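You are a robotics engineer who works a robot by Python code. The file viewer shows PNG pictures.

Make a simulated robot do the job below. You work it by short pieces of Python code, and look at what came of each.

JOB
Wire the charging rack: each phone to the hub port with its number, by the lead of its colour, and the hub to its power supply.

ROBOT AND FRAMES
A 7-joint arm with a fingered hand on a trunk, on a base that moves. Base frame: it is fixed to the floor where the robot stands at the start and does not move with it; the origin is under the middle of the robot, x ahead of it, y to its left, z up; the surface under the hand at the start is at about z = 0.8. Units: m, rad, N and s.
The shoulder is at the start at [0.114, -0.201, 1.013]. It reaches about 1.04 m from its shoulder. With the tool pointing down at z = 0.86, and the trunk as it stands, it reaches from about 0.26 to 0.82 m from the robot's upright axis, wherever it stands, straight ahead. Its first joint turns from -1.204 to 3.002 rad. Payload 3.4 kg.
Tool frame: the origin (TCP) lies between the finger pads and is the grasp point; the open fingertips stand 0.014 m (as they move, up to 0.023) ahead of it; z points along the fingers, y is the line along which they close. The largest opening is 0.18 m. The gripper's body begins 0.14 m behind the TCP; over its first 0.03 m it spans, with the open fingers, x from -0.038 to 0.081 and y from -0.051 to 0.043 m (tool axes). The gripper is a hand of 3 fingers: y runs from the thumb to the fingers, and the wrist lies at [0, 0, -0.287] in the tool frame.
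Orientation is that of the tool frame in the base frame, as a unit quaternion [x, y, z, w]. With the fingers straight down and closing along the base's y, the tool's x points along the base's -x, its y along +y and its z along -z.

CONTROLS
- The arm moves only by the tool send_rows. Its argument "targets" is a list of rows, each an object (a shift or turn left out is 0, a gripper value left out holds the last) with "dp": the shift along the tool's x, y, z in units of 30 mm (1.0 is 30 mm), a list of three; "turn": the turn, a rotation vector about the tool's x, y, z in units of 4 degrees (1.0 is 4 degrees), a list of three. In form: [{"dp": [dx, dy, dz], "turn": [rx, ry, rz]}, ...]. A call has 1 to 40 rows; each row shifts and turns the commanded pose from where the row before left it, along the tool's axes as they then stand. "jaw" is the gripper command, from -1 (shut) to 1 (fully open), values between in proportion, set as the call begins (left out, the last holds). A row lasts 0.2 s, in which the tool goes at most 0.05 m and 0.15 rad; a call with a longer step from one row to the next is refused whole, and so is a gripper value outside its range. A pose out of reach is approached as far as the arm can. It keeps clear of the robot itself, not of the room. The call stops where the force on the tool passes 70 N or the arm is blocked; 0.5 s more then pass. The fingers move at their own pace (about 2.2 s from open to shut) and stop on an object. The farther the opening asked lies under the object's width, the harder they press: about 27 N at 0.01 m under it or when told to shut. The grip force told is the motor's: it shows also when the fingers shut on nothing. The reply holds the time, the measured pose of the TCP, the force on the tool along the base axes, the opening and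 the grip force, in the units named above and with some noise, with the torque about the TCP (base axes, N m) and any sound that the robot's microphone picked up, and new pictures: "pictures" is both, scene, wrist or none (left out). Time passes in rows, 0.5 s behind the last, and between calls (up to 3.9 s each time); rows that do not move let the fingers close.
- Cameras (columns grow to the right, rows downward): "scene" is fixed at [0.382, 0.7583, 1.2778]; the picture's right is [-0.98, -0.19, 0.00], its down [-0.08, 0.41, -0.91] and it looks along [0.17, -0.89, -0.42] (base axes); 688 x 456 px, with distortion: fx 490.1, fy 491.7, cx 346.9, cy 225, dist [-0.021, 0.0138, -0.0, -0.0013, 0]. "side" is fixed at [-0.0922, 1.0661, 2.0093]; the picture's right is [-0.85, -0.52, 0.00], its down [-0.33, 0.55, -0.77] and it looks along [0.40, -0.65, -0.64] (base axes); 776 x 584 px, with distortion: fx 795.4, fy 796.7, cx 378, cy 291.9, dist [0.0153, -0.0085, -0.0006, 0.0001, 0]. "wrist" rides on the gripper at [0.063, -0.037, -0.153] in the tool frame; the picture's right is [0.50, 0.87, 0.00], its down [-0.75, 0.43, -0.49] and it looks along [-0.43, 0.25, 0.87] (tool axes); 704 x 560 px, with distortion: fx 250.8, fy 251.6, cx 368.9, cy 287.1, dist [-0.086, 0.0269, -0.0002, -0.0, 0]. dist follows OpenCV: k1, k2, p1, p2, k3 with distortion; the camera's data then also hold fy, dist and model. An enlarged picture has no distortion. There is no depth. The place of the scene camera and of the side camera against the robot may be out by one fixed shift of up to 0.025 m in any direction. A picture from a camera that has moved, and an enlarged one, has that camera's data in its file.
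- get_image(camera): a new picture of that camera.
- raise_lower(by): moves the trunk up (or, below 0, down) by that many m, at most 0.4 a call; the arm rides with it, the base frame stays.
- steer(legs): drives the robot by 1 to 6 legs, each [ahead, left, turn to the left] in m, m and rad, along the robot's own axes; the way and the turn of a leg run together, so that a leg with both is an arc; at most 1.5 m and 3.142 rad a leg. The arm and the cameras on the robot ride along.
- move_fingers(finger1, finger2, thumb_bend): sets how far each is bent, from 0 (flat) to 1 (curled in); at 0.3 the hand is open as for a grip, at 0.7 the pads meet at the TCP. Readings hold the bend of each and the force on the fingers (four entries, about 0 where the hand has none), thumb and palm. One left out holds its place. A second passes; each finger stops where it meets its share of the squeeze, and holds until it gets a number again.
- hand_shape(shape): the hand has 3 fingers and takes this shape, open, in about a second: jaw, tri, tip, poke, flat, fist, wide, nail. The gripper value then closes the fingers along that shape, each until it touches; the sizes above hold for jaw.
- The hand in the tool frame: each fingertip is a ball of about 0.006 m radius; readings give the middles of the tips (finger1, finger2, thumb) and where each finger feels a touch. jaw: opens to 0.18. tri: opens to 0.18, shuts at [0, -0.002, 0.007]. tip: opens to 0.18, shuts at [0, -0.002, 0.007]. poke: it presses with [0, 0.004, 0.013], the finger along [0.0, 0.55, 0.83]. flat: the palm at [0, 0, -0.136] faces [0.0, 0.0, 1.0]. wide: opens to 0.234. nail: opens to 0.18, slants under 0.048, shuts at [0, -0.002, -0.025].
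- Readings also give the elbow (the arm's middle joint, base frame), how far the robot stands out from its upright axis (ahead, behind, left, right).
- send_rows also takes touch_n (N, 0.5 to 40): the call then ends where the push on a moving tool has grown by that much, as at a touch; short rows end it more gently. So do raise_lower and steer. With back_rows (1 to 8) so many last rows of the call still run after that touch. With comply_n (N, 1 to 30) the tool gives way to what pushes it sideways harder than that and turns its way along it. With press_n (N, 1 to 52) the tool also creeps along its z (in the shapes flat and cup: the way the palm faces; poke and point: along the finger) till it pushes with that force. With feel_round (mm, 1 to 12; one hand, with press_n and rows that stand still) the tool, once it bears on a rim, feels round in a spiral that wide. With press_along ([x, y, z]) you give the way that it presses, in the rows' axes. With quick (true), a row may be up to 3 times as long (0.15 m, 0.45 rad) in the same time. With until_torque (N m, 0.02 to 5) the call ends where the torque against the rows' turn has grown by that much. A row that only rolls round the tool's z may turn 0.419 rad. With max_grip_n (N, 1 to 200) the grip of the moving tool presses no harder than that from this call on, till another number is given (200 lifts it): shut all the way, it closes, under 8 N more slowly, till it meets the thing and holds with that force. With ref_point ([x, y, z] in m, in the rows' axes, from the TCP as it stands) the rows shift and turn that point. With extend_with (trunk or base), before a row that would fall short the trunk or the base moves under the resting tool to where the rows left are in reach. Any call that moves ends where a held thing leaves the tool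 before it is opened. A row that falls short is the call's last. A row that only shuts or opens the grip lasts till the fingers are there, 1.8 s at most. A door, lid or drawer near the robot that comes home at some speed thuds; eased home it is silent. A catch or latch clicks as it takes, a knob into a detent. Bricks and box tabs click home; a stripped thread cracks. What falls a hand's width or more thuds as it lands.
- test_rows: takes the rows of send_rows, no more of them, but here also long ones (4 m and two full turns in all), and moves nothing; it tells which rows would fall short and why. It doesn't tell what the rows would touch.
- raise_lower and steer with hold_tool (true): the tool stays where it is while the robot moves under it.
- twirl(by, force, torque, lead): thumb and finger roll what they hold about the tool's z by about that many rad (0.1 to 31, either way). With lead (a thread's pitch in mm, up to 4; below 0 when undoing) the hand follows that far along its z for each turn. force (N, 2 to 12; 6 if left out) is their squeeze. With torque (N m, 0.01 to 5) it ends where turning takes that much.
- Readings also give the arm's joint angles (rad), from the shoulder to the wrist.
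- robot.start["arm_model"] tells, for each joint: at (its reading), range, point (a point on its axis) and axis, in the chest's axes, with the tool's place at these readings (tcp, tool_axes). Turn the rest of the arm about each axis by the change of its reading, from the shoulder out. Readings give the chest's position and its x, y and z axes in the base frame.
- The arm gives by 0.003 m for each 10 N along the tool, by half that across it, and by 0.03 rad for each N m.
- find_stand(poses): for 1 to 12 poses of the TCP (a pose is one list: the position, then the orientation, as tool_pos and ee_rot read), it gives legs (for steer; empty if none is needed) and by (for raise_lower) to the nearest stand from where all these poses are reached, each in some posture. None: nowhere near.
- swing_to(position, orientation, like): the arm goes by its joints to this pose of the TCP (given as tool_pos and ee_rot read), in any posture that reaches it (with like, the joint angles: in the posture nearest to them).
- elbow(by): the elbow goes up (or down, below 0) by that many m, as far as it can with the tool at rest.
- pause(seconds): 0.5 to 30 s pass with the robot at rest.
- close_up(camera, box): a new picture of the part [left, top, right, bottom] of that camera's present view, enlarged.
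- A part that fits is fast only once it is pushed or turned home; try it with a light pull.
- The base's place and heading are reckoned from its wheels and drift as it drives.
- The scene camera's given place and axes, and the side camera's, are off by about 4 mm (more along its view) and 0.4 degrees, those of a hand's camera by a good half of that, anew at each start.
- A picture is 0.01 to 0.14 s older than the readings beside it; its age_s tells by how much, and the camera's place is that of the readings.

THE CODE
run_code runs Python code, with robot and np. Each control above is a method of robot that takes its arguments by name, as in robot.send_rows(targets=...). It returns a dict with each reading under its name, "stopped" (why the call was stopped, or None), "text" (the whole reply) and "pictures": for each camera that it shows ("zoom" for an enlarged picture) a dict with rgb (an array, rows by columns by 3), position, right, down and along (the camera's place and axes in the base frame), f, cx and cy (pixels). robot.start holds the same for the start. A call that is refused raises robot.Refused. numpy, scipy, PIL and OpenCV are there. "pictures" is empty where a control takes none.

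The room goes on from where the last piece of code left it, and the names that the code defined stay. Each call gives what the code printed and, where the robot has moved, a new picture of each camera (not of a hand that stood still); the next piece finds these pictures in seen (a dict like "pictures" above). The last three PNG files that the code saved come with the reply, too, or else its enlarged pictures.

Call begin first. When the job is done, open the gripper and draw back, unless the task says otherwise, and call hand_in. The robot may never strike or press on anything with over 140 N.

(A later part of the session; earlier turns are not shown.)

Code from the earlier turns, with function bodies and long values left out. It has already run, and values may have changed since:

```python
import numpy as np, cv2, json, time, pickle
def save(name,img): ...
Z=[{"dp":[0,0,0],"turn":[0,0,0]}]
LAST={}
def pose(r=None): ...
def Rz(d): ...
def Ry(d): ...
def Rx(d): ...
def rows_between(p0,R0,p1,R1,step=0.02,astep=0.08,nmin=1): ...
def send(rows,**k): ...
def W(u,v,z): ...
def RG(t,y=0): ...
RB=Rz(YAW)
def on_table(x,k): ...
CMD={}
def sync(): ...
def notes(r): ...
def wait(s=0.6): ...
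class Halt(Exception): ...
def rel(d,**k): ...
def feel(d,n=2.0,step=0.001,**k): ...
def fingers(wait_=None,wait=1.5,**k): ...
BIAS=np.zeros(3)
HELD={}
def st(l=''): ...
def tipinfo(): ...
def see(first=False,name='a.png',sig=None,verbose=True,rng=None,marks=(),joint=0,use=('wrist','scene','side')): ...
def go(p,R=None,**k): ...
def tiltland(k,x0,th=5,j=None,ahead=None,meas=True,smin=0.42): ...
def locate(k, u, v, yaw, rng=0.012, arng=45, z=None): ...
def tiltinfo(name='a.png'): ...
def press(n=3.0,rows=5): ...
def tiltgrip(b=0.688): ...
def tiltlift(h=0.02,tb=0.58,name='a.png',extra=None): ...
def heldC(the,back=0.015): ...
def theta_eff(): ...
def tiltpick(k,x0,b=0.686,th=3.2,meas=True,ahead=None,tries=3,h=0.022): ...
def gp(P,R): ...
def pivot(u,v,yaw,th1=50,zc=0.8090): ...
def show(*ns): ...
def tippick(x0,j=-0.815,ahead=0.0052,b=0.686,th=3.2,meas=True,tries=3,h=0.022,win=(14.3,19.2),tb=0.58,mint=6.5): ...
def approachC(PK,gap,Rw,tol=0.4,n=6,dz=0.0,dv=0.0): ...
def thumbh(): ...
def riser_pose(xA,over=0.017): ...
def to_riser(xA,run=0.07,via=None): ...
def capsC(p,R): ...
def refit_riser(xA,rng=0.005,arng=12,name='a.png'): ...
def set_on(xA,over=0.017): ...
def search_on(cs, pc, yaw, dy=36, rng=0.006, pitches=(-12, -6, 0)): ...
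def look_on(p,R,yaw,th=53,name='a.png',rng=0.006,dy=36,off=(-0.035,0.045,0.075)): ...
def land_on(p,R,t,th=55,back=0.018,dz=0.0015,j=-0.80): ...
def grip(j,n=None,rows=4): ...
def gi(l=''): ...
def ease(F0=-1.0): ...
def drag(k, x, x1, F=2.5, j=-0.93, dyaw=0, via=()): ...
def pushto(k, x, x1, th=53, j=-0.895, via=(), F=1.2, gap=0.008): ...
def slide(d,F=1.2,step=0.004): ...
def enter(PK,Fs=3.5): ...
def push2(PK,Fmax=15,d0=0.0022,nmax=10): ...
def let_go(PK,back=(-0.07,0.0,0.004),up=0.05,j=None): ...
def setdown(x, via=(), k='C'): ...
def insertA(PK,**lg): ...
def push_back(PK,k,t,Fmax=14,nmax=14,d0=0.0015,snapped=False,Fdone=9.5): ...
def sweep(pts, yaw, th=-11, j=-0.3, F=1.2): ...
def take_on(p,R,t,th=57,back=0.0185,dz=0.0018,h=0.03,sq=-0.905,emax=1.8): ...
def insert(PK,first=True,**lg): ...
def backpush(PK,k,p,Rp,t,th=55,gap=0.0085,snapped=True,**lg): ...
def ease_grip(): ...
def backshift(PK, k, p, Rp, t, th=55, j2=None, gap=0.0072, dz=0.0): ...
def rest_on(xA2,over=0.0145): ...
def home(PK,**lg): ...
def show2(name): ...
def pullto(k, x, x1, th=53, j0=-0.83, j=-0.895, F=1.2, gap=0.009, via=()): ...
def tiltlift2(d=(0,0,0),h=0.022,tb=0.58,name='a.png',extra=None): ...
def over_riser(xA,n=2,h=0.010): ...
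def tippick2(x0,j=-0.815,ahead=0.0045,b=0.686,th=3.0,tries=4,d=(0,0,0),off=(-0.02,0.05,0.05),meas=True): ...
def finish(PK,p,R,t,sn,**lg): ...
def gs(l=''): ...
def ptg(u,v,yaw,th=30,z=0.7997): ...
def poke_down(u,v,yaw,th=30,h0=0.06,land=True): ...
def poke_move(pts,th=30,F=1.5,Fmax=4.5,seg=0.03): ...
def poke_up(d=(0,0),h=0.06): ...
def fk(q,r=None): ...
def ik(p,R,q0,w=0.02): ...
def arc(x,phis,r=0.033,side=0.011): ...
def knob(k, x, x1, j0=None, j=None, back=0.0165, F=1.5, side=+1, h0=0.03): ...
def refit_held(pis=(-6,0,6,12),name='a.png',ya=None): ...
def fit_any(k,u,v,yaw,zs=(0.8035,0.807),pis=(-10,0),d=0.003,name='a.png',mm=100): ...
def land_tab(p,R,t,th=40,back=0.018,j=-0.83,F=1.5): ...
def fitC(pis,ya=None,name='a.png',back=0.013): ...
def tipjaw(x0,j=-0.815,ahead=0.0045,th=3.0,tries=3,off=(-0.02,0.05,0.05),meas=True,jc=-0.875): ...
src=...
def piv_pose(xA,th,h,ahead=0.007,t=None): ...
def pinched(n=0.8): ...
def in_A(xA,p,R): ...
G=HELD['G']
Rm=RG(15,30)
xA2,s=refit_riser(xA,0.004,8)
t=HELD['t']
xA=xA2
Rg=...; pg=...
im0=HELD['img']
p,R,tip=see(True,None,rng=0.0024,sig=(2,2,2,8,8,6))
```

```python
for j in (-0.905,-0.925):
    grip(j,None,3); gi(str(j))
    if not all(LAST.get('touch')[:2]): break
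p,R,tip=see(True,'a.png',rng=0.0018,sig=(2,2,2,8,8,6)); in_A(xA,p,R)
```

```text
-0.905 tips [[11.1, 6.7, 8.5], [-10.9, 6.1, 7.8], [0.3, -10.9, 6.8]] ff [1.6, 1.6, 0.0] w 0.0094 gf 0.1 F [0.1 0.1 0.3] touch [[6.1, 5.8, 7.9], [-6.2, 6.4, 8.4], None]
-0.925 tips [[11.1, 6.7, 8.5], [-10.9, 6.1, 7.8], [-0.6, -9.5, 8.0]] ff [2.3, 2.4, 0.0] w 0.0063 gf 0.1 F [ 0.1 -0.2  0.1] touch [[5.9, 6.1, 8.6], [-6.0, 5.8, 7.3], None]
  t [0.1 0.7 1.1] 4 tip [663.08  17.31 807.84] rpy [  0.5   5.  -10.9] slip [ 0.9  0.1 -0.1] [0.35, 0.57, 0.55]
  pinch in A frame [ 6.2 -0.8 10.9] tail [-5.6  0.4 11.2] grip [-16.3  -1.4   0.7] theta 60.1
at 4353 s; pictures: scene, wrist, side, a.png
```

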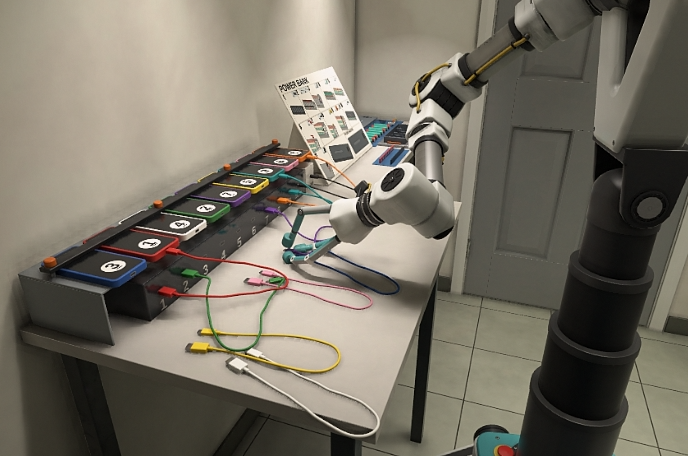

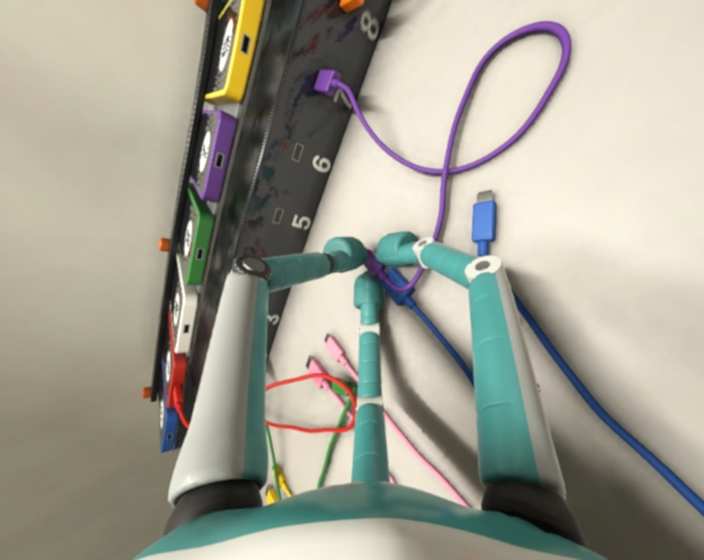

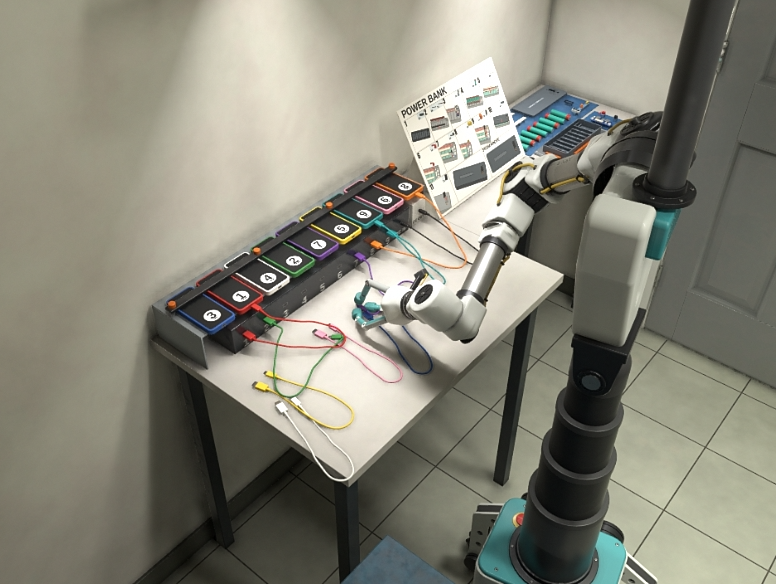

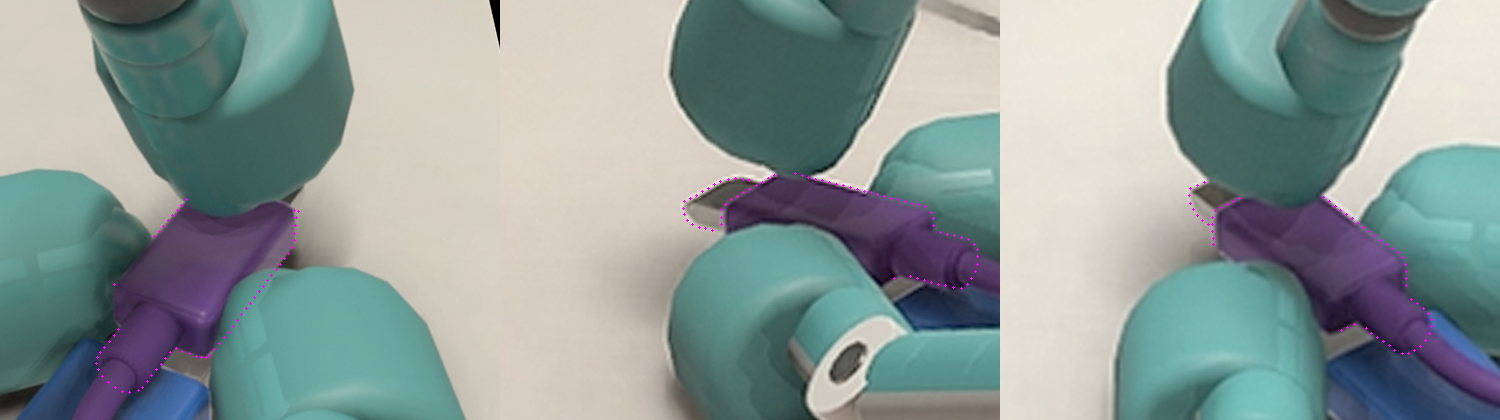

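```python
grip(-0.955,12,3); gi('-0.955')
if not LAST['touch'][2]:
    grip(-0.98,12,3); gi('-0.98')
p,R,tip=see(True,'a.png',rng=0.0018,sig=(2,2,2,8,8,6)); in_A(xA,p,R)
```

```text
-0.955 tips [[9.7, 4.7, 8.0], [-9.7, 4.3, 8.1], [0.2, -8.1, 7.7]] ff [5.4, 5.4, 0.0] w 0.0045 gf 0.0 F [0.  0.  0.1] touch [[6.0, 3.6, 8.4], [-5.8, 4.1, 7.3], None]
-0.98 tips [[10.6, 2.7, 9.3], [-9.0, 2.7, 8.0], [-0.5, -1.7, 6.5]] ff [12.0, 11.7, 9.6] w 0.0007 gf 12.5 F [0.3 0.  0.4] touch [[7.0, 3.0, 6.9], [-6.0, 3.2, 8.4], [-0.5, 1.7, 6.6]]
  t [-0.   0.8  1.2] 4 tip [661.87  16.99 805.13] rpy [  0.7   9.9 -12.1] slip [-0.6 -0.6 -2.4] [0.34, 0.47, 0.48]
  pinch in A frame [ 6.2 -0.7 11. ] tail [-6.3  0.6 11.4] grip [-15.6  -1.2   1.8] theta 64.9
at 4356 s; pictures: scene, wrist, side, a.png
```

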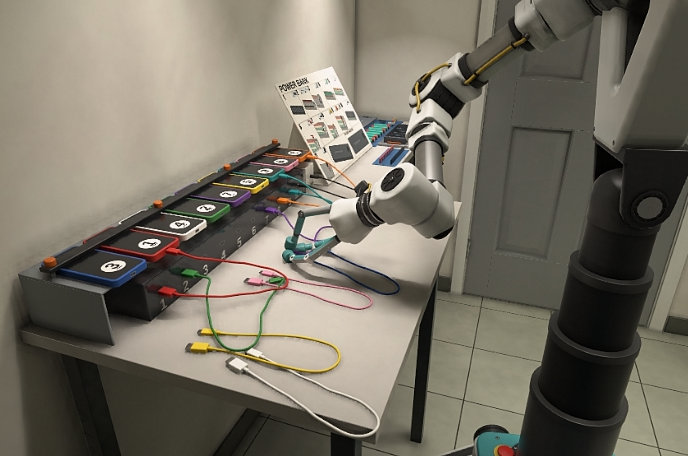

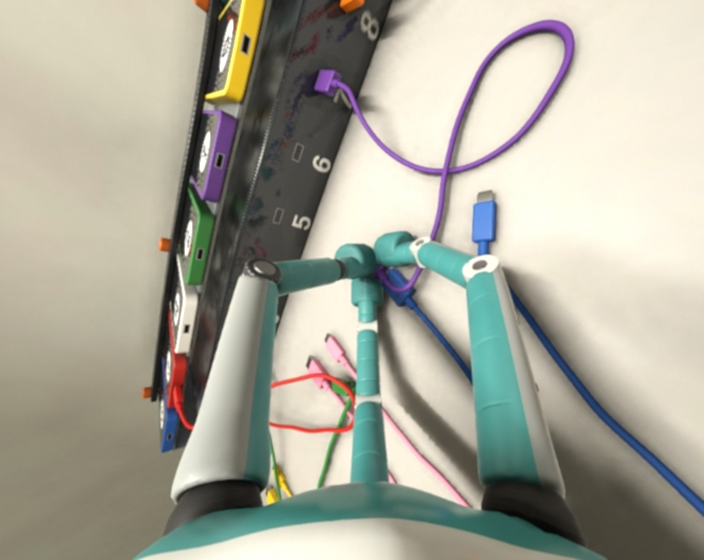

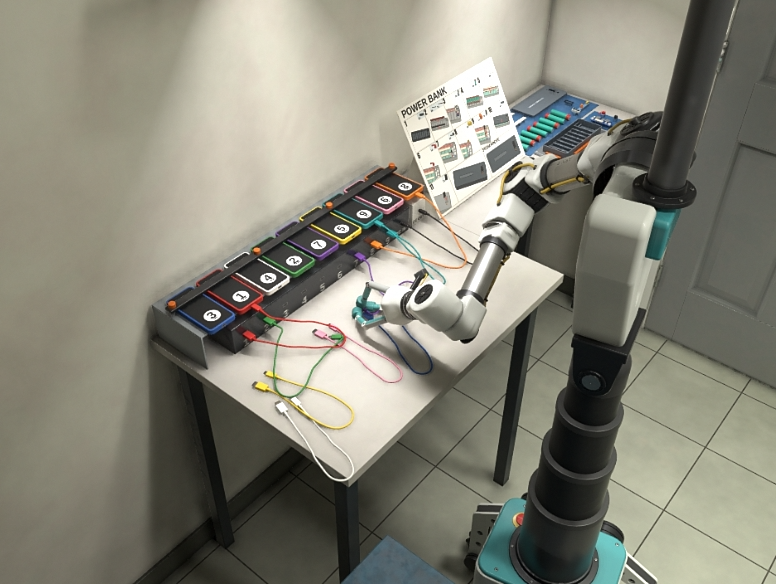

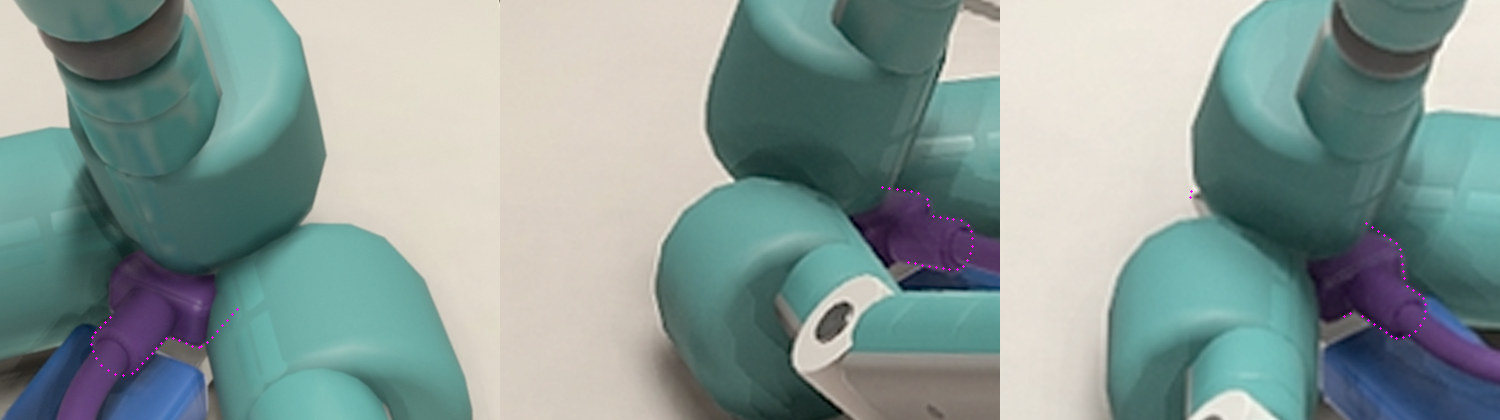

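```python
rel([0,0,0.004],step=0.0015,lrn=False); gi('up4')
rel([0,0,0.008],step=0.002,lrn=False); gi('up12')
p,R=fitC((60,70,80,90),back=0.0155)
```

```text
up4 tips [[9.7, 3.6, 8.6], [-8.9, 1.9, 8.1], [-0.4, -0.9, 4.8]] ff [11.9, 11.7, 8.9] w 0.0008 gf 11.9 F [ 0.3 -0.2 -0.4] touch [[6.9, 3.4, 6.6], [-5.9, 2.2, 7.8], [0.0, 3.0, 6.7]]
up12 tips [[9.7, 3.6, 8.6], [-8.9, 1.9, 8.1], [-0.4, -0.9, 4.8]] ff [11.8, 11.7, 8.7] w 0.0008 gf 12.3 F [-0.2  0.2  0.1] touch [[5.9, 2.7, 7.6], [-6.0, 1.9, 7.6], [-0.1, 3.9, 6.5]]
   60 1.69 [  4.    4.8 -12.7] [(60, 0.44), (28, 0.58), (61, 0.54)] [-14.2  -0.    5.6] theta 59.8
   70 0.98 [ -5.1  10.5 -12.2] [(79, 0.41), (74, 0.22), (77, 0.23)] [-10.5   1.8   2.8] theta 65.6
   80 0.85 [ -1.3  22.1 -14.8] [(49, 0.2), (40, 0.29), (41, 0.3)] [-16.6   0.   -0.1] theta 77.2
   90 0.84 [ -2.4  34.9 -10.4] [(44, 0.19), (41, 0.24), (37, 0.35)] [-15.6   0.6   0.5] theta 90.0
at 4359 s; pictures: scene, wrist, side, a.png
```

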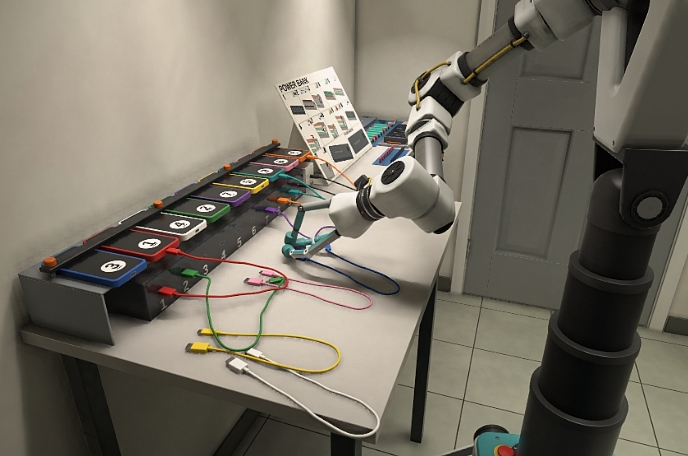

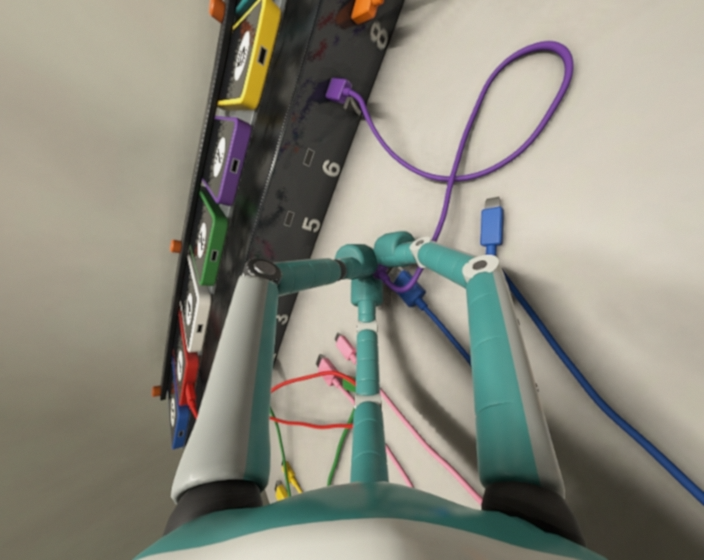

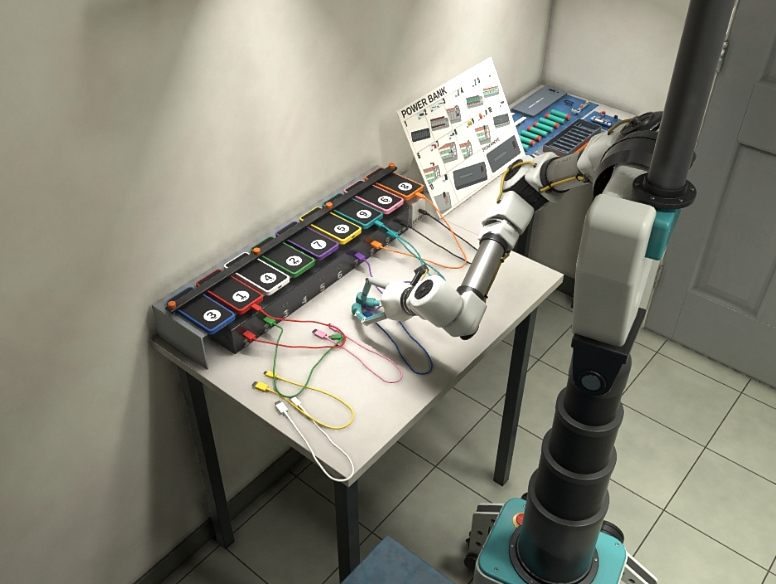

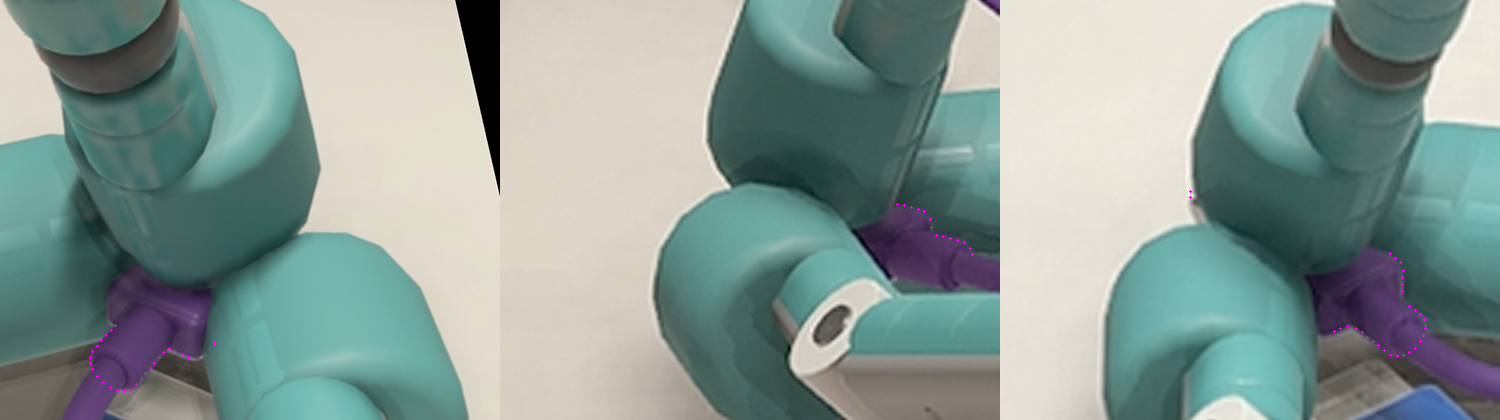

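```python
Ra=RB@Rz(xA[2])
rel(-0.0015*Ra[:,0]+[0,0,-0.006],step=0.002,lrn=False)
feel([0,0,-0.008],1.2); gi('on support'); print(tipinfo())
grip(-0.93,12,3); gi('-0.93'); print(tipinfo())
HELD['G']=np.array([0,0.006,0.0078])
p,R,tip=see(True,'a.png',rng=0.003,sig=(3,2,3,8,8,6)); in_A(xA,p,R)
```

```text
on support tips [[9.9, 3.1, 7.2], [-8.9, 1.9, 8.1], [-0.4, -0.9, 4.8]] ff [11.9, 11.7, 9.7] w 0.0008 gf 11.8 F [0.5 0.  0.9] touch [[6.2, 3.2, 6.7], [-6.6, 1.6, 8.1], [0.6, 3.2, 6.6]]
x [ 9.9 -8.9] h [12.8 13.3]
-0.93 tips [[10.7, 5.0, 7.6], [-11.0, 4.7, 6.9], [0.0, -10.6, 7.5]] ff [3.4, 3.4, 0.0] w 0.0078 gf 0.1 F [ 0.  -0.   0.7] touch [[5.7, 5.5, 8.4], [-5.5, 4.9, 8.3], None]
x [ 10.7 -11. ] h [10.9 11.6]
  t [0.5 0.2 0.3] 4 tip [660.58  18.01 803.32] rpy [-0.4 12.9 -9. ] slip [-0.6  1.8 -1.8] [0.45, 0.57, 0.59]
  pinch in A frame [ 5.3 -0.7 10.4] tail [-7.4 -0.5 11.4] grip [-15.4  -0.8   1.8] theta 68.0
at 4365 s; pictures: scene, wrist, side, a.png
```

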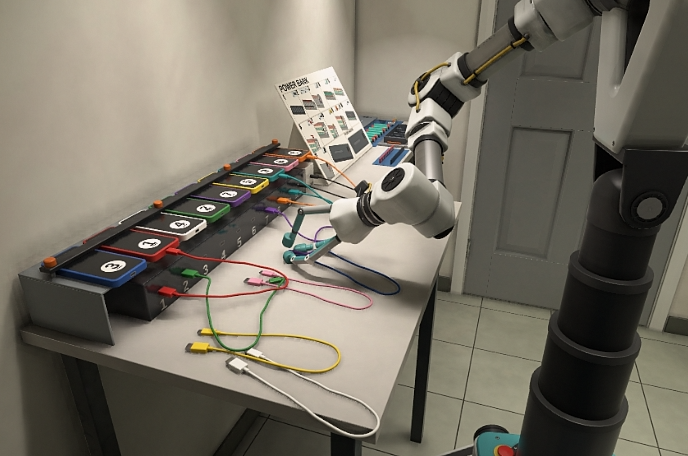

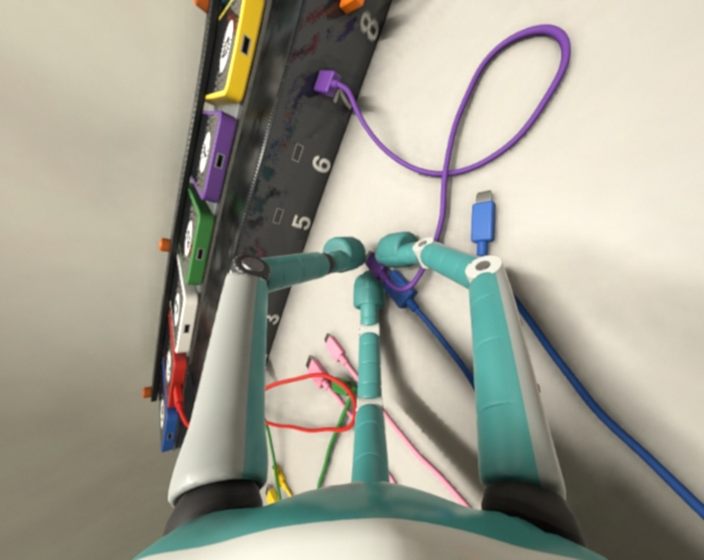

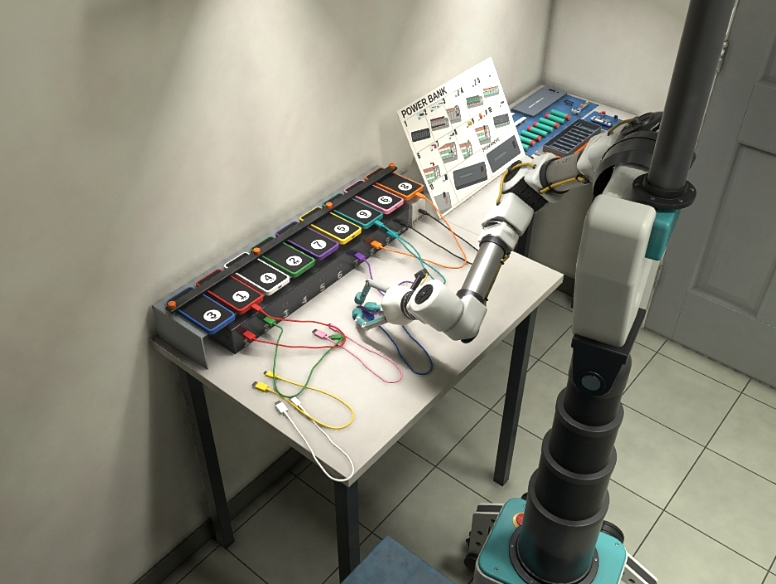

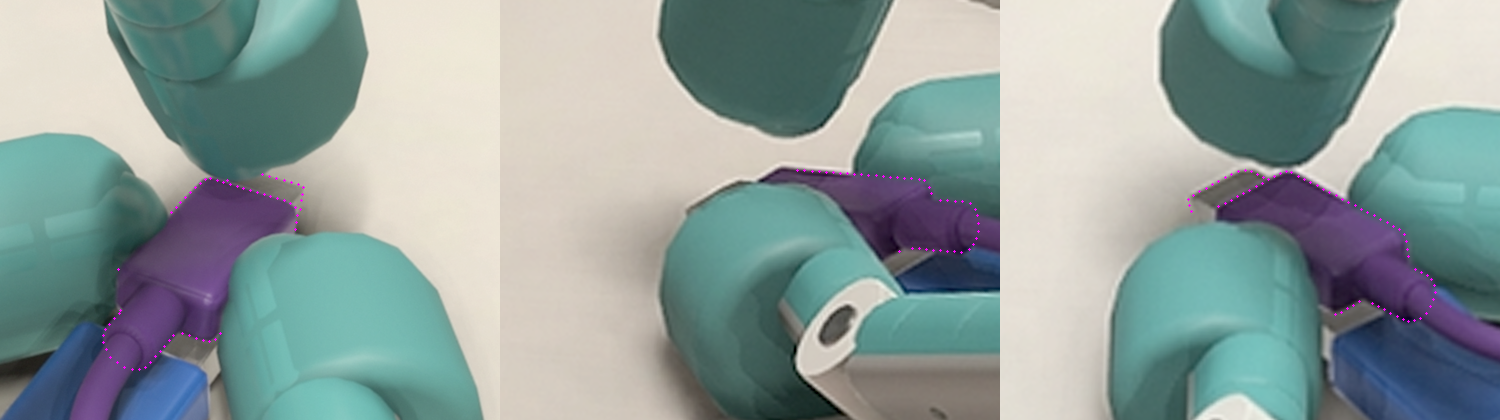

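```python
grip(-0.895,12,3); gi('-0.895')
r=send(Z*6,press_n=2.5,press_along=(CMD['R'].T@[0,0,-1.]).tolist()); notes(r); wait(0.5); sync(); gi('pressed'); print(tipinfo())
p,R,tip=see(True,None,rng=0.003,sig=(3,2,3,8,8,6)); in_A(xA,p,R); im0=HELD['img']
pt,Rt=pose(); g=pt+Rt@HELD['G']; Rn=RG(42,xA[2])
rows=rows_between(CMD['p'],CMD['R'],g-Rn@HELD['G'],Rn,0.002,0.04)
r=send(rows,press_n=2.0,press_along=(CMD['R'].T@[0,0,-1.]).tolist()); notes(r); wait(0.5); sync(); gi('leaned'); print(tipinfo())
HELD['R']=pose()[1].T@R; HELD['p']=HELD['G']+HELD['R']@[0.0155,0.001,0.0]
p,R,tip=see(True,None,rng=0.003,sig=(3,2,3,8,8,6)); in_A(xA,p,R); save('a.png',np.vstack([im0,HELD['img']]))
```

```text
-0.895 tips [[10.3, 6.3, 6.2], [-10.8, 5.7, 6.7], [-0.3, -11.1, 7.3]] ff [4.0, 3.8, 0.0] w 0.0094 gf 0.0 F [-0.1 -0.1  0.5] touch [[5.4, 6.3, 6.9], [-6.1, 4.9, 7.5], None]
pressed tips [[10.0, 4.7, 6.8], [-9.3, 5.2, 7.2], [-0.3, -11.1, 7.3]] ff [5.4, 5.8, 0.0] w 0.009 gf 0.0 F [ 0.5 -0.1  2.1] touch [[5.9, 5.4, 6.3], [-5.5, 4.6, 6.6], None]
x [10.  -9.3] h [9.4 8.8]
  t [0.  0.9 0.5] 4 tip [659.69  17.81 799.77] rpy [ 0.5 19.3 -9.3] slip [-0.8 -0.7 -1.1] [0.4, 0.56, 0.57]
  pinch in A frame [ 5.8 -0.3  8.3] tail [-7.1 -0.7 11.5] grip [-14.7  -0.2   1.2] theta 74.4
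leaned tips [[10.0, 4.7, 6.8], [-9.3, 5.2, 7.2], [-0.3, -11.1, 7.3]] ff [6.8, 6.5, 0.1] w 0.0089 gf 0.2 F [ 1.1 -0.4  4.2] touch [[6.4, 5.4, 8.0], [-6.6, 4.6, 7.1], None]
x [10.  -9.3] h [8.5 7.9]
  t [1.  0.3 0.6] 4 tip [659.24  18.37 799.78] rpy [-0.1 19.6 -9.1] slip [-1.2 -0.3 -0.5] [0.44, 0.69, 0.55]
  pinch in A frame [ 5.4 -0.4  7.5] tail [-7.6 -0.3 11.7] grip [-14.3  -0.6   0.4] theta 61.7
at 4370 s; pictures: scene, wrist, side, a.png
```

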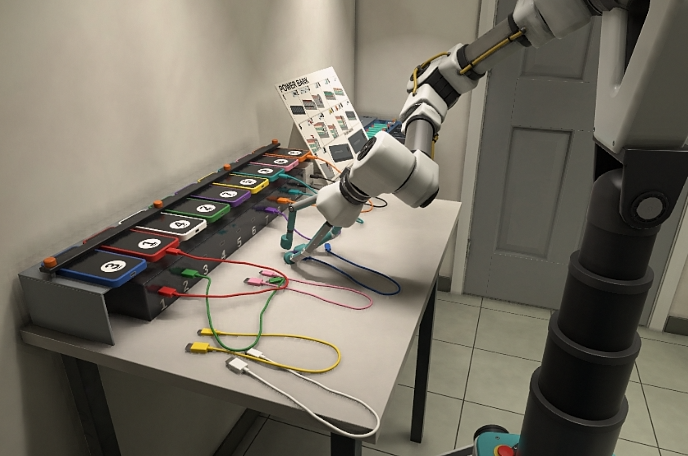

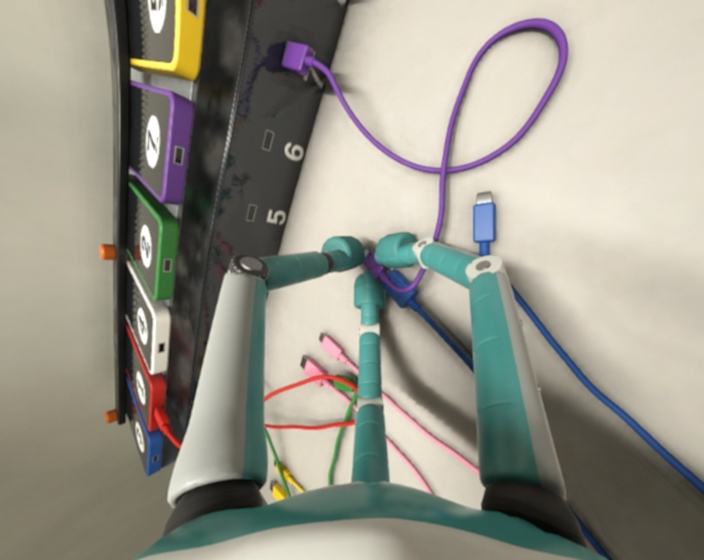

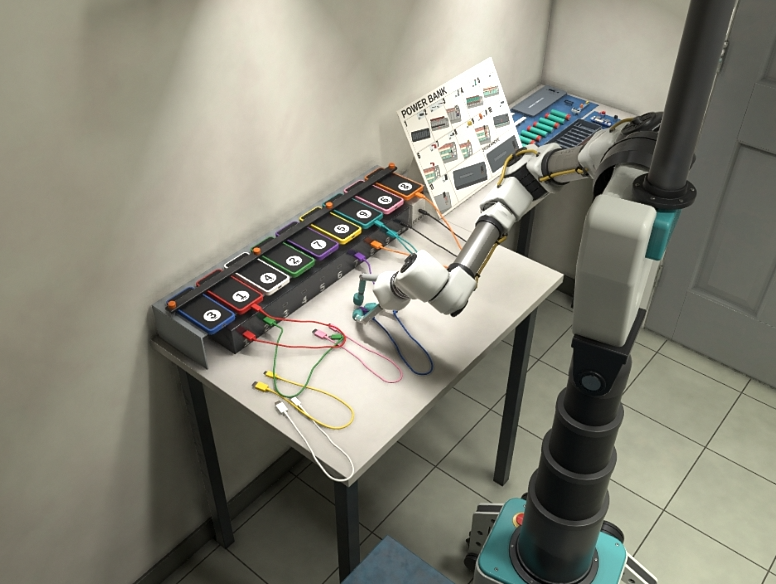

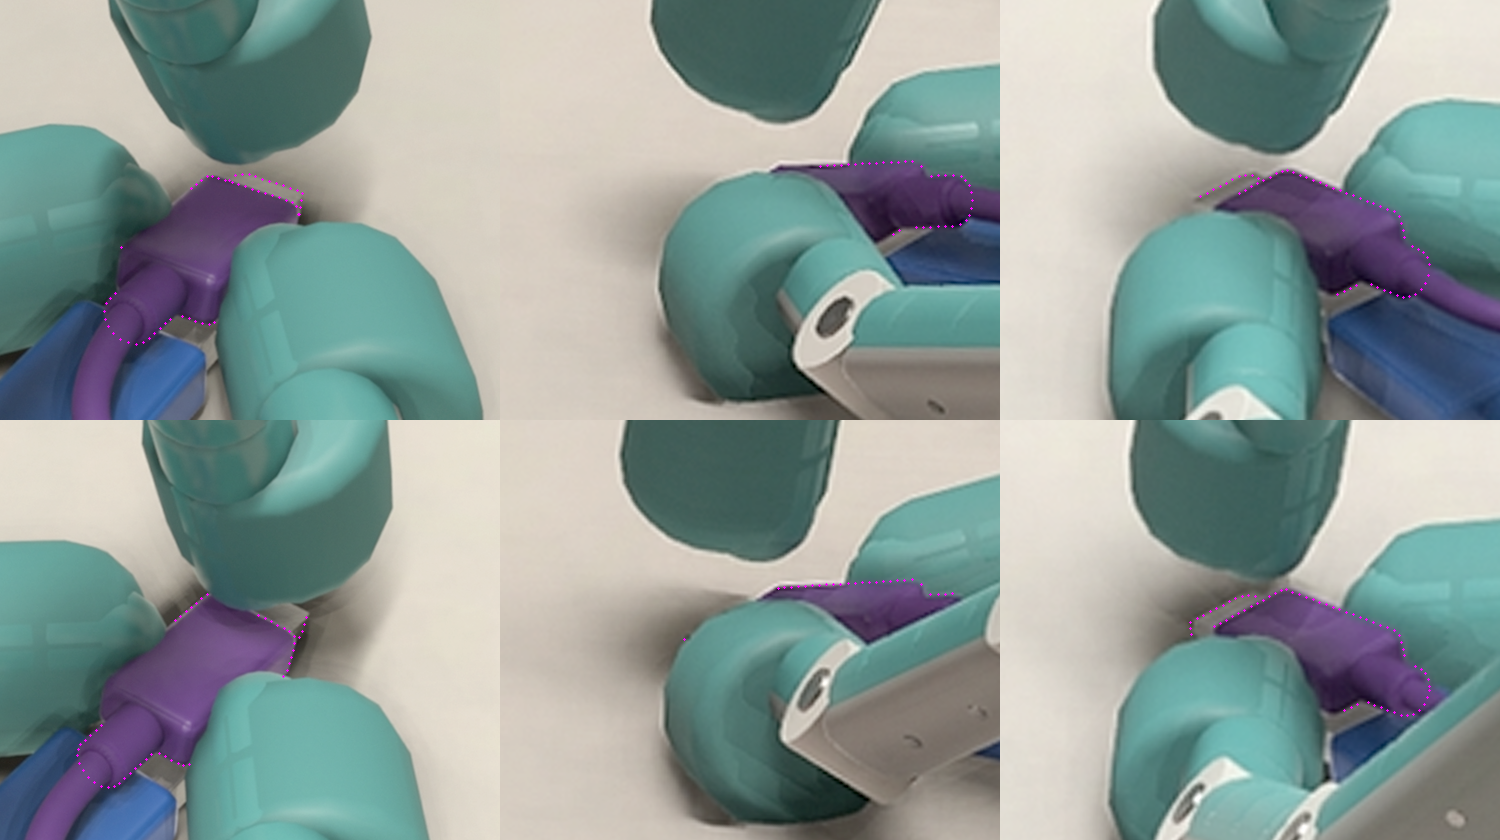

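```python
pt,Rt=pose(); g=pt+Rt@HELD['G']; Rn=RG(34,xA[2])
rows=rows_between(CMD['p'],CMD['R'],g-Rn@HELD['G'],Rn,0.002,0.04)
r=send(rows,press_n=1.5,press_along=(CMD['R'].T@[0,0,-1.]).tolist()); notes(r); wait(0.5); sync(); gi('leaned')
HELD['R']=pose()[1].T@R; HELD['p']=HELD['G']+HELD['R']@[0.0145,0.0005,-0.0005]
rel([0,0,0.003],step=0.001,lrn=False); gi('up3')
fingers(finger1=0.692,finger2=0.692,thumb_bend=0.655,wait=0.5); gi('0.692')
rel([0,0,0.005],step=0.002,lrn=False); gi('up8')
p,R,tip=see(True,'a.png',rng=0.003,sig=(3,2,3,8,8,6)); in_A(xA,p,R)
```

```text
leaned tips [[10.8, 6.2, 8.3], [-10.4, 5.8, 8.4], [-0.3, -11.1, 7.3]] ff [7.2, 7.0, 0.0] w 0.0087 gf 0.0 F [0.8 0.  3.4] touch [[6.2, 6.7, 7.6], [-5.3, 6.6, 7.5], None]
up3 tips [[10.1, 5.3, 7.3], [-9.2, 5.4, 6.6], [-0.3, -11.1, 7.3]] ff [7.3, 7.2, 0.0] w 0.0095 gf 0.1 F [-0.1 -0.1 -0.2] touch [[6.2, 5.9, 6.5], [-5.8, 5.8, 6.8], None]
0.692 tips [[11.1, 5.7, 8.0], [-11.5, 5.1, 7.7], [0.6, -17.3, 8.1]] ff [0.7, 0.7, 0.0] w 0.0111 gf 0.6 F [0.  0.1 0.4] touch [[6.3, 6.0, 8.6], [-6.1, 5.7, 7.9], None]
up8 tips [[11.1, 5.7, 8.0], [-11.8, 4.8, 8.3], [0.6, -17.3, 8.1]] ff [0.9, 0.8, 0.0] w 0.0111 gf 0.9 F [ 0.2 -0.3 -0. ] touch [[6.9, 6.3, 7.5], [-6.2, 4.4, 8.4], None]
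  t [0.6 1.4 0.2] 4 tip [659.38  18.55 803.79] rpy [ 2.5 25.2 -9.4] slip [ 1.9 -0.6 -2. ] [0.48, 0, 0.62]
  pinch in A frame [ 4.7  0.6 14.8] tail [-6.3  0.1 18.8] grip [-16.4   0.    1.1] theta 59.1
at 4377 s; pictures: scene, wrist, side, a.png
```

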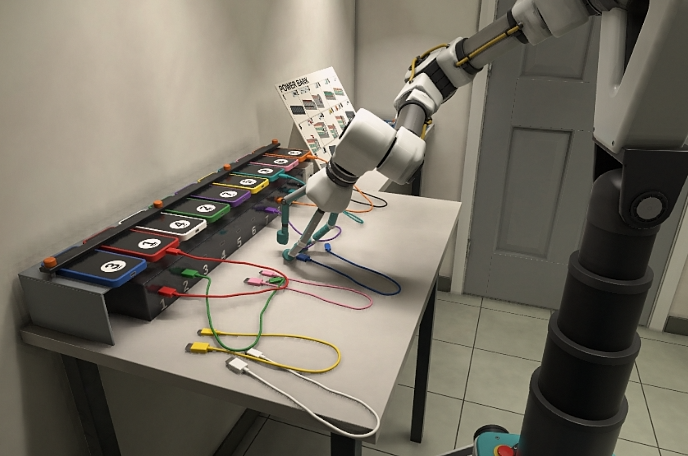

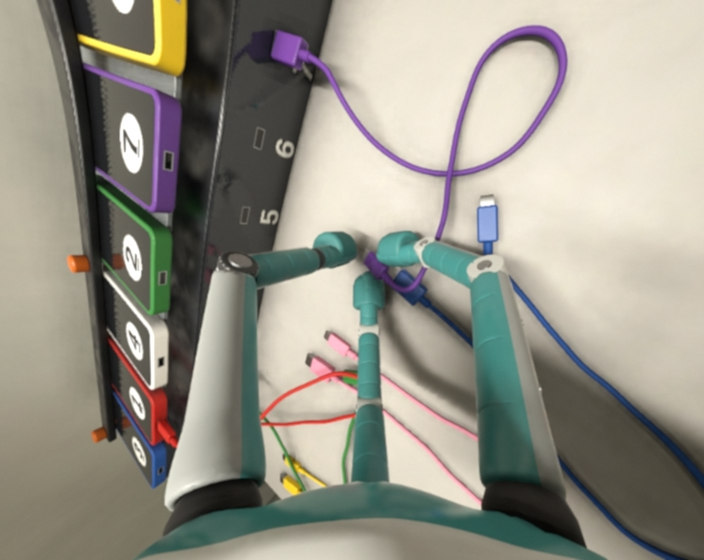

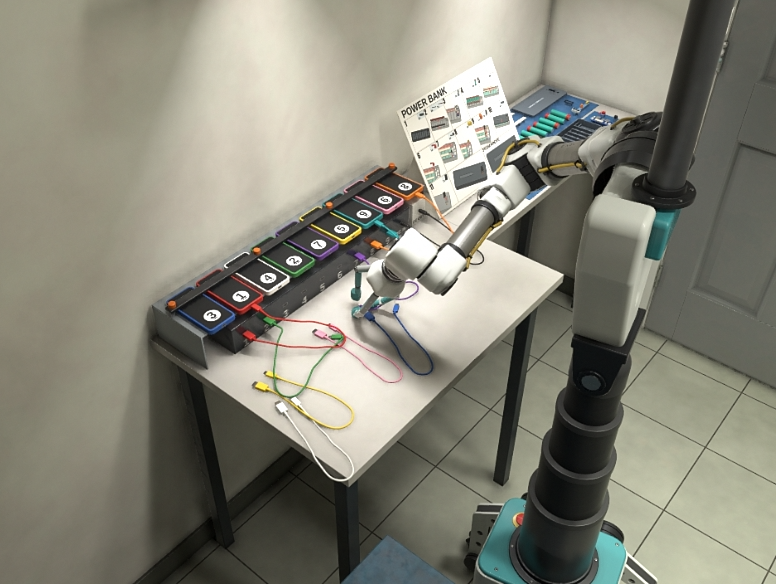

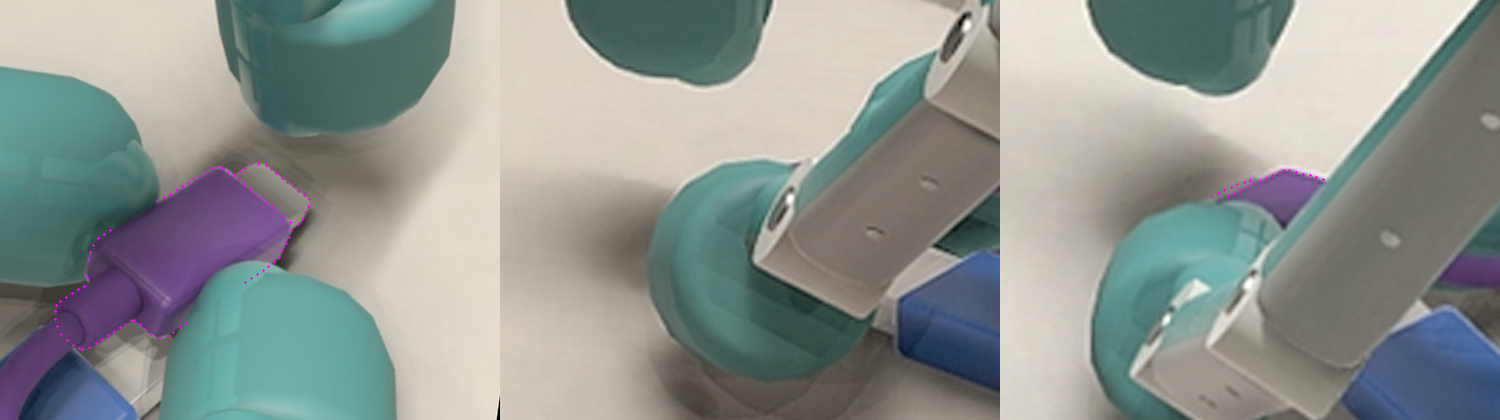

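```python
fingers(finger1=0.688,finger2=0.688,wait=0.5); gi('0.688'); print(LAST['bend'])
if min(LAST['finger forces'][:2])>2 and LAST['touch'][0][2]<0.009:
    fingers(finger1=0.698,finger2=0.698,wait=0.5); gi('0.698'); print(LAST['bend'])
p,R,tip=see(True,'a.png',rng=0.003,sig=(3,2,3,8,8,6)); in_A(xA,p,R)
```

```text
0.688 tips [[10.6, 4.6, 8.6], [-10.5, 5.9, 6.8], [0.6, -17.3, 8.1]] ff [4.0, 4.0, 0.0] w 0.0102 gf 4.3 F [-0.3  0.1 -0.3] touch [[5.6, 6.4, 7.3], [-5.8, 5.4, 8.0], None]
[0.68, 0.68, 0.65]
0.698 tips [[9.4, 6.5, 8.9], [-11.5, 5.2, 10.2], [0.6, -17.3, 8.1]] ff [5.4, 5.3, 0.0] w 0.0102 gf 5.5 F [0.1 0.2 0.1] touch [[5.5, 6.8, 9.5], [-7.1, 4.7, 8.6], None]
[0.68, 0.67, 0.65]
  t [0.6 1.4 0.2] 4 tip [660.12  17.88 802.97] rpy [ -1.4  24.9 -12.3] slip [ 1.2 -0.1 -0.3] [0.47, 0.31, 0.57]
  pinch in A frame [ 4.6  0.5 14.8] tail [-5.5  1.2 17.9] grip [-17.5  -0.6   1.4] theta 58.8
at 4380 s; pictures: scene, wrist, side, a.png
```

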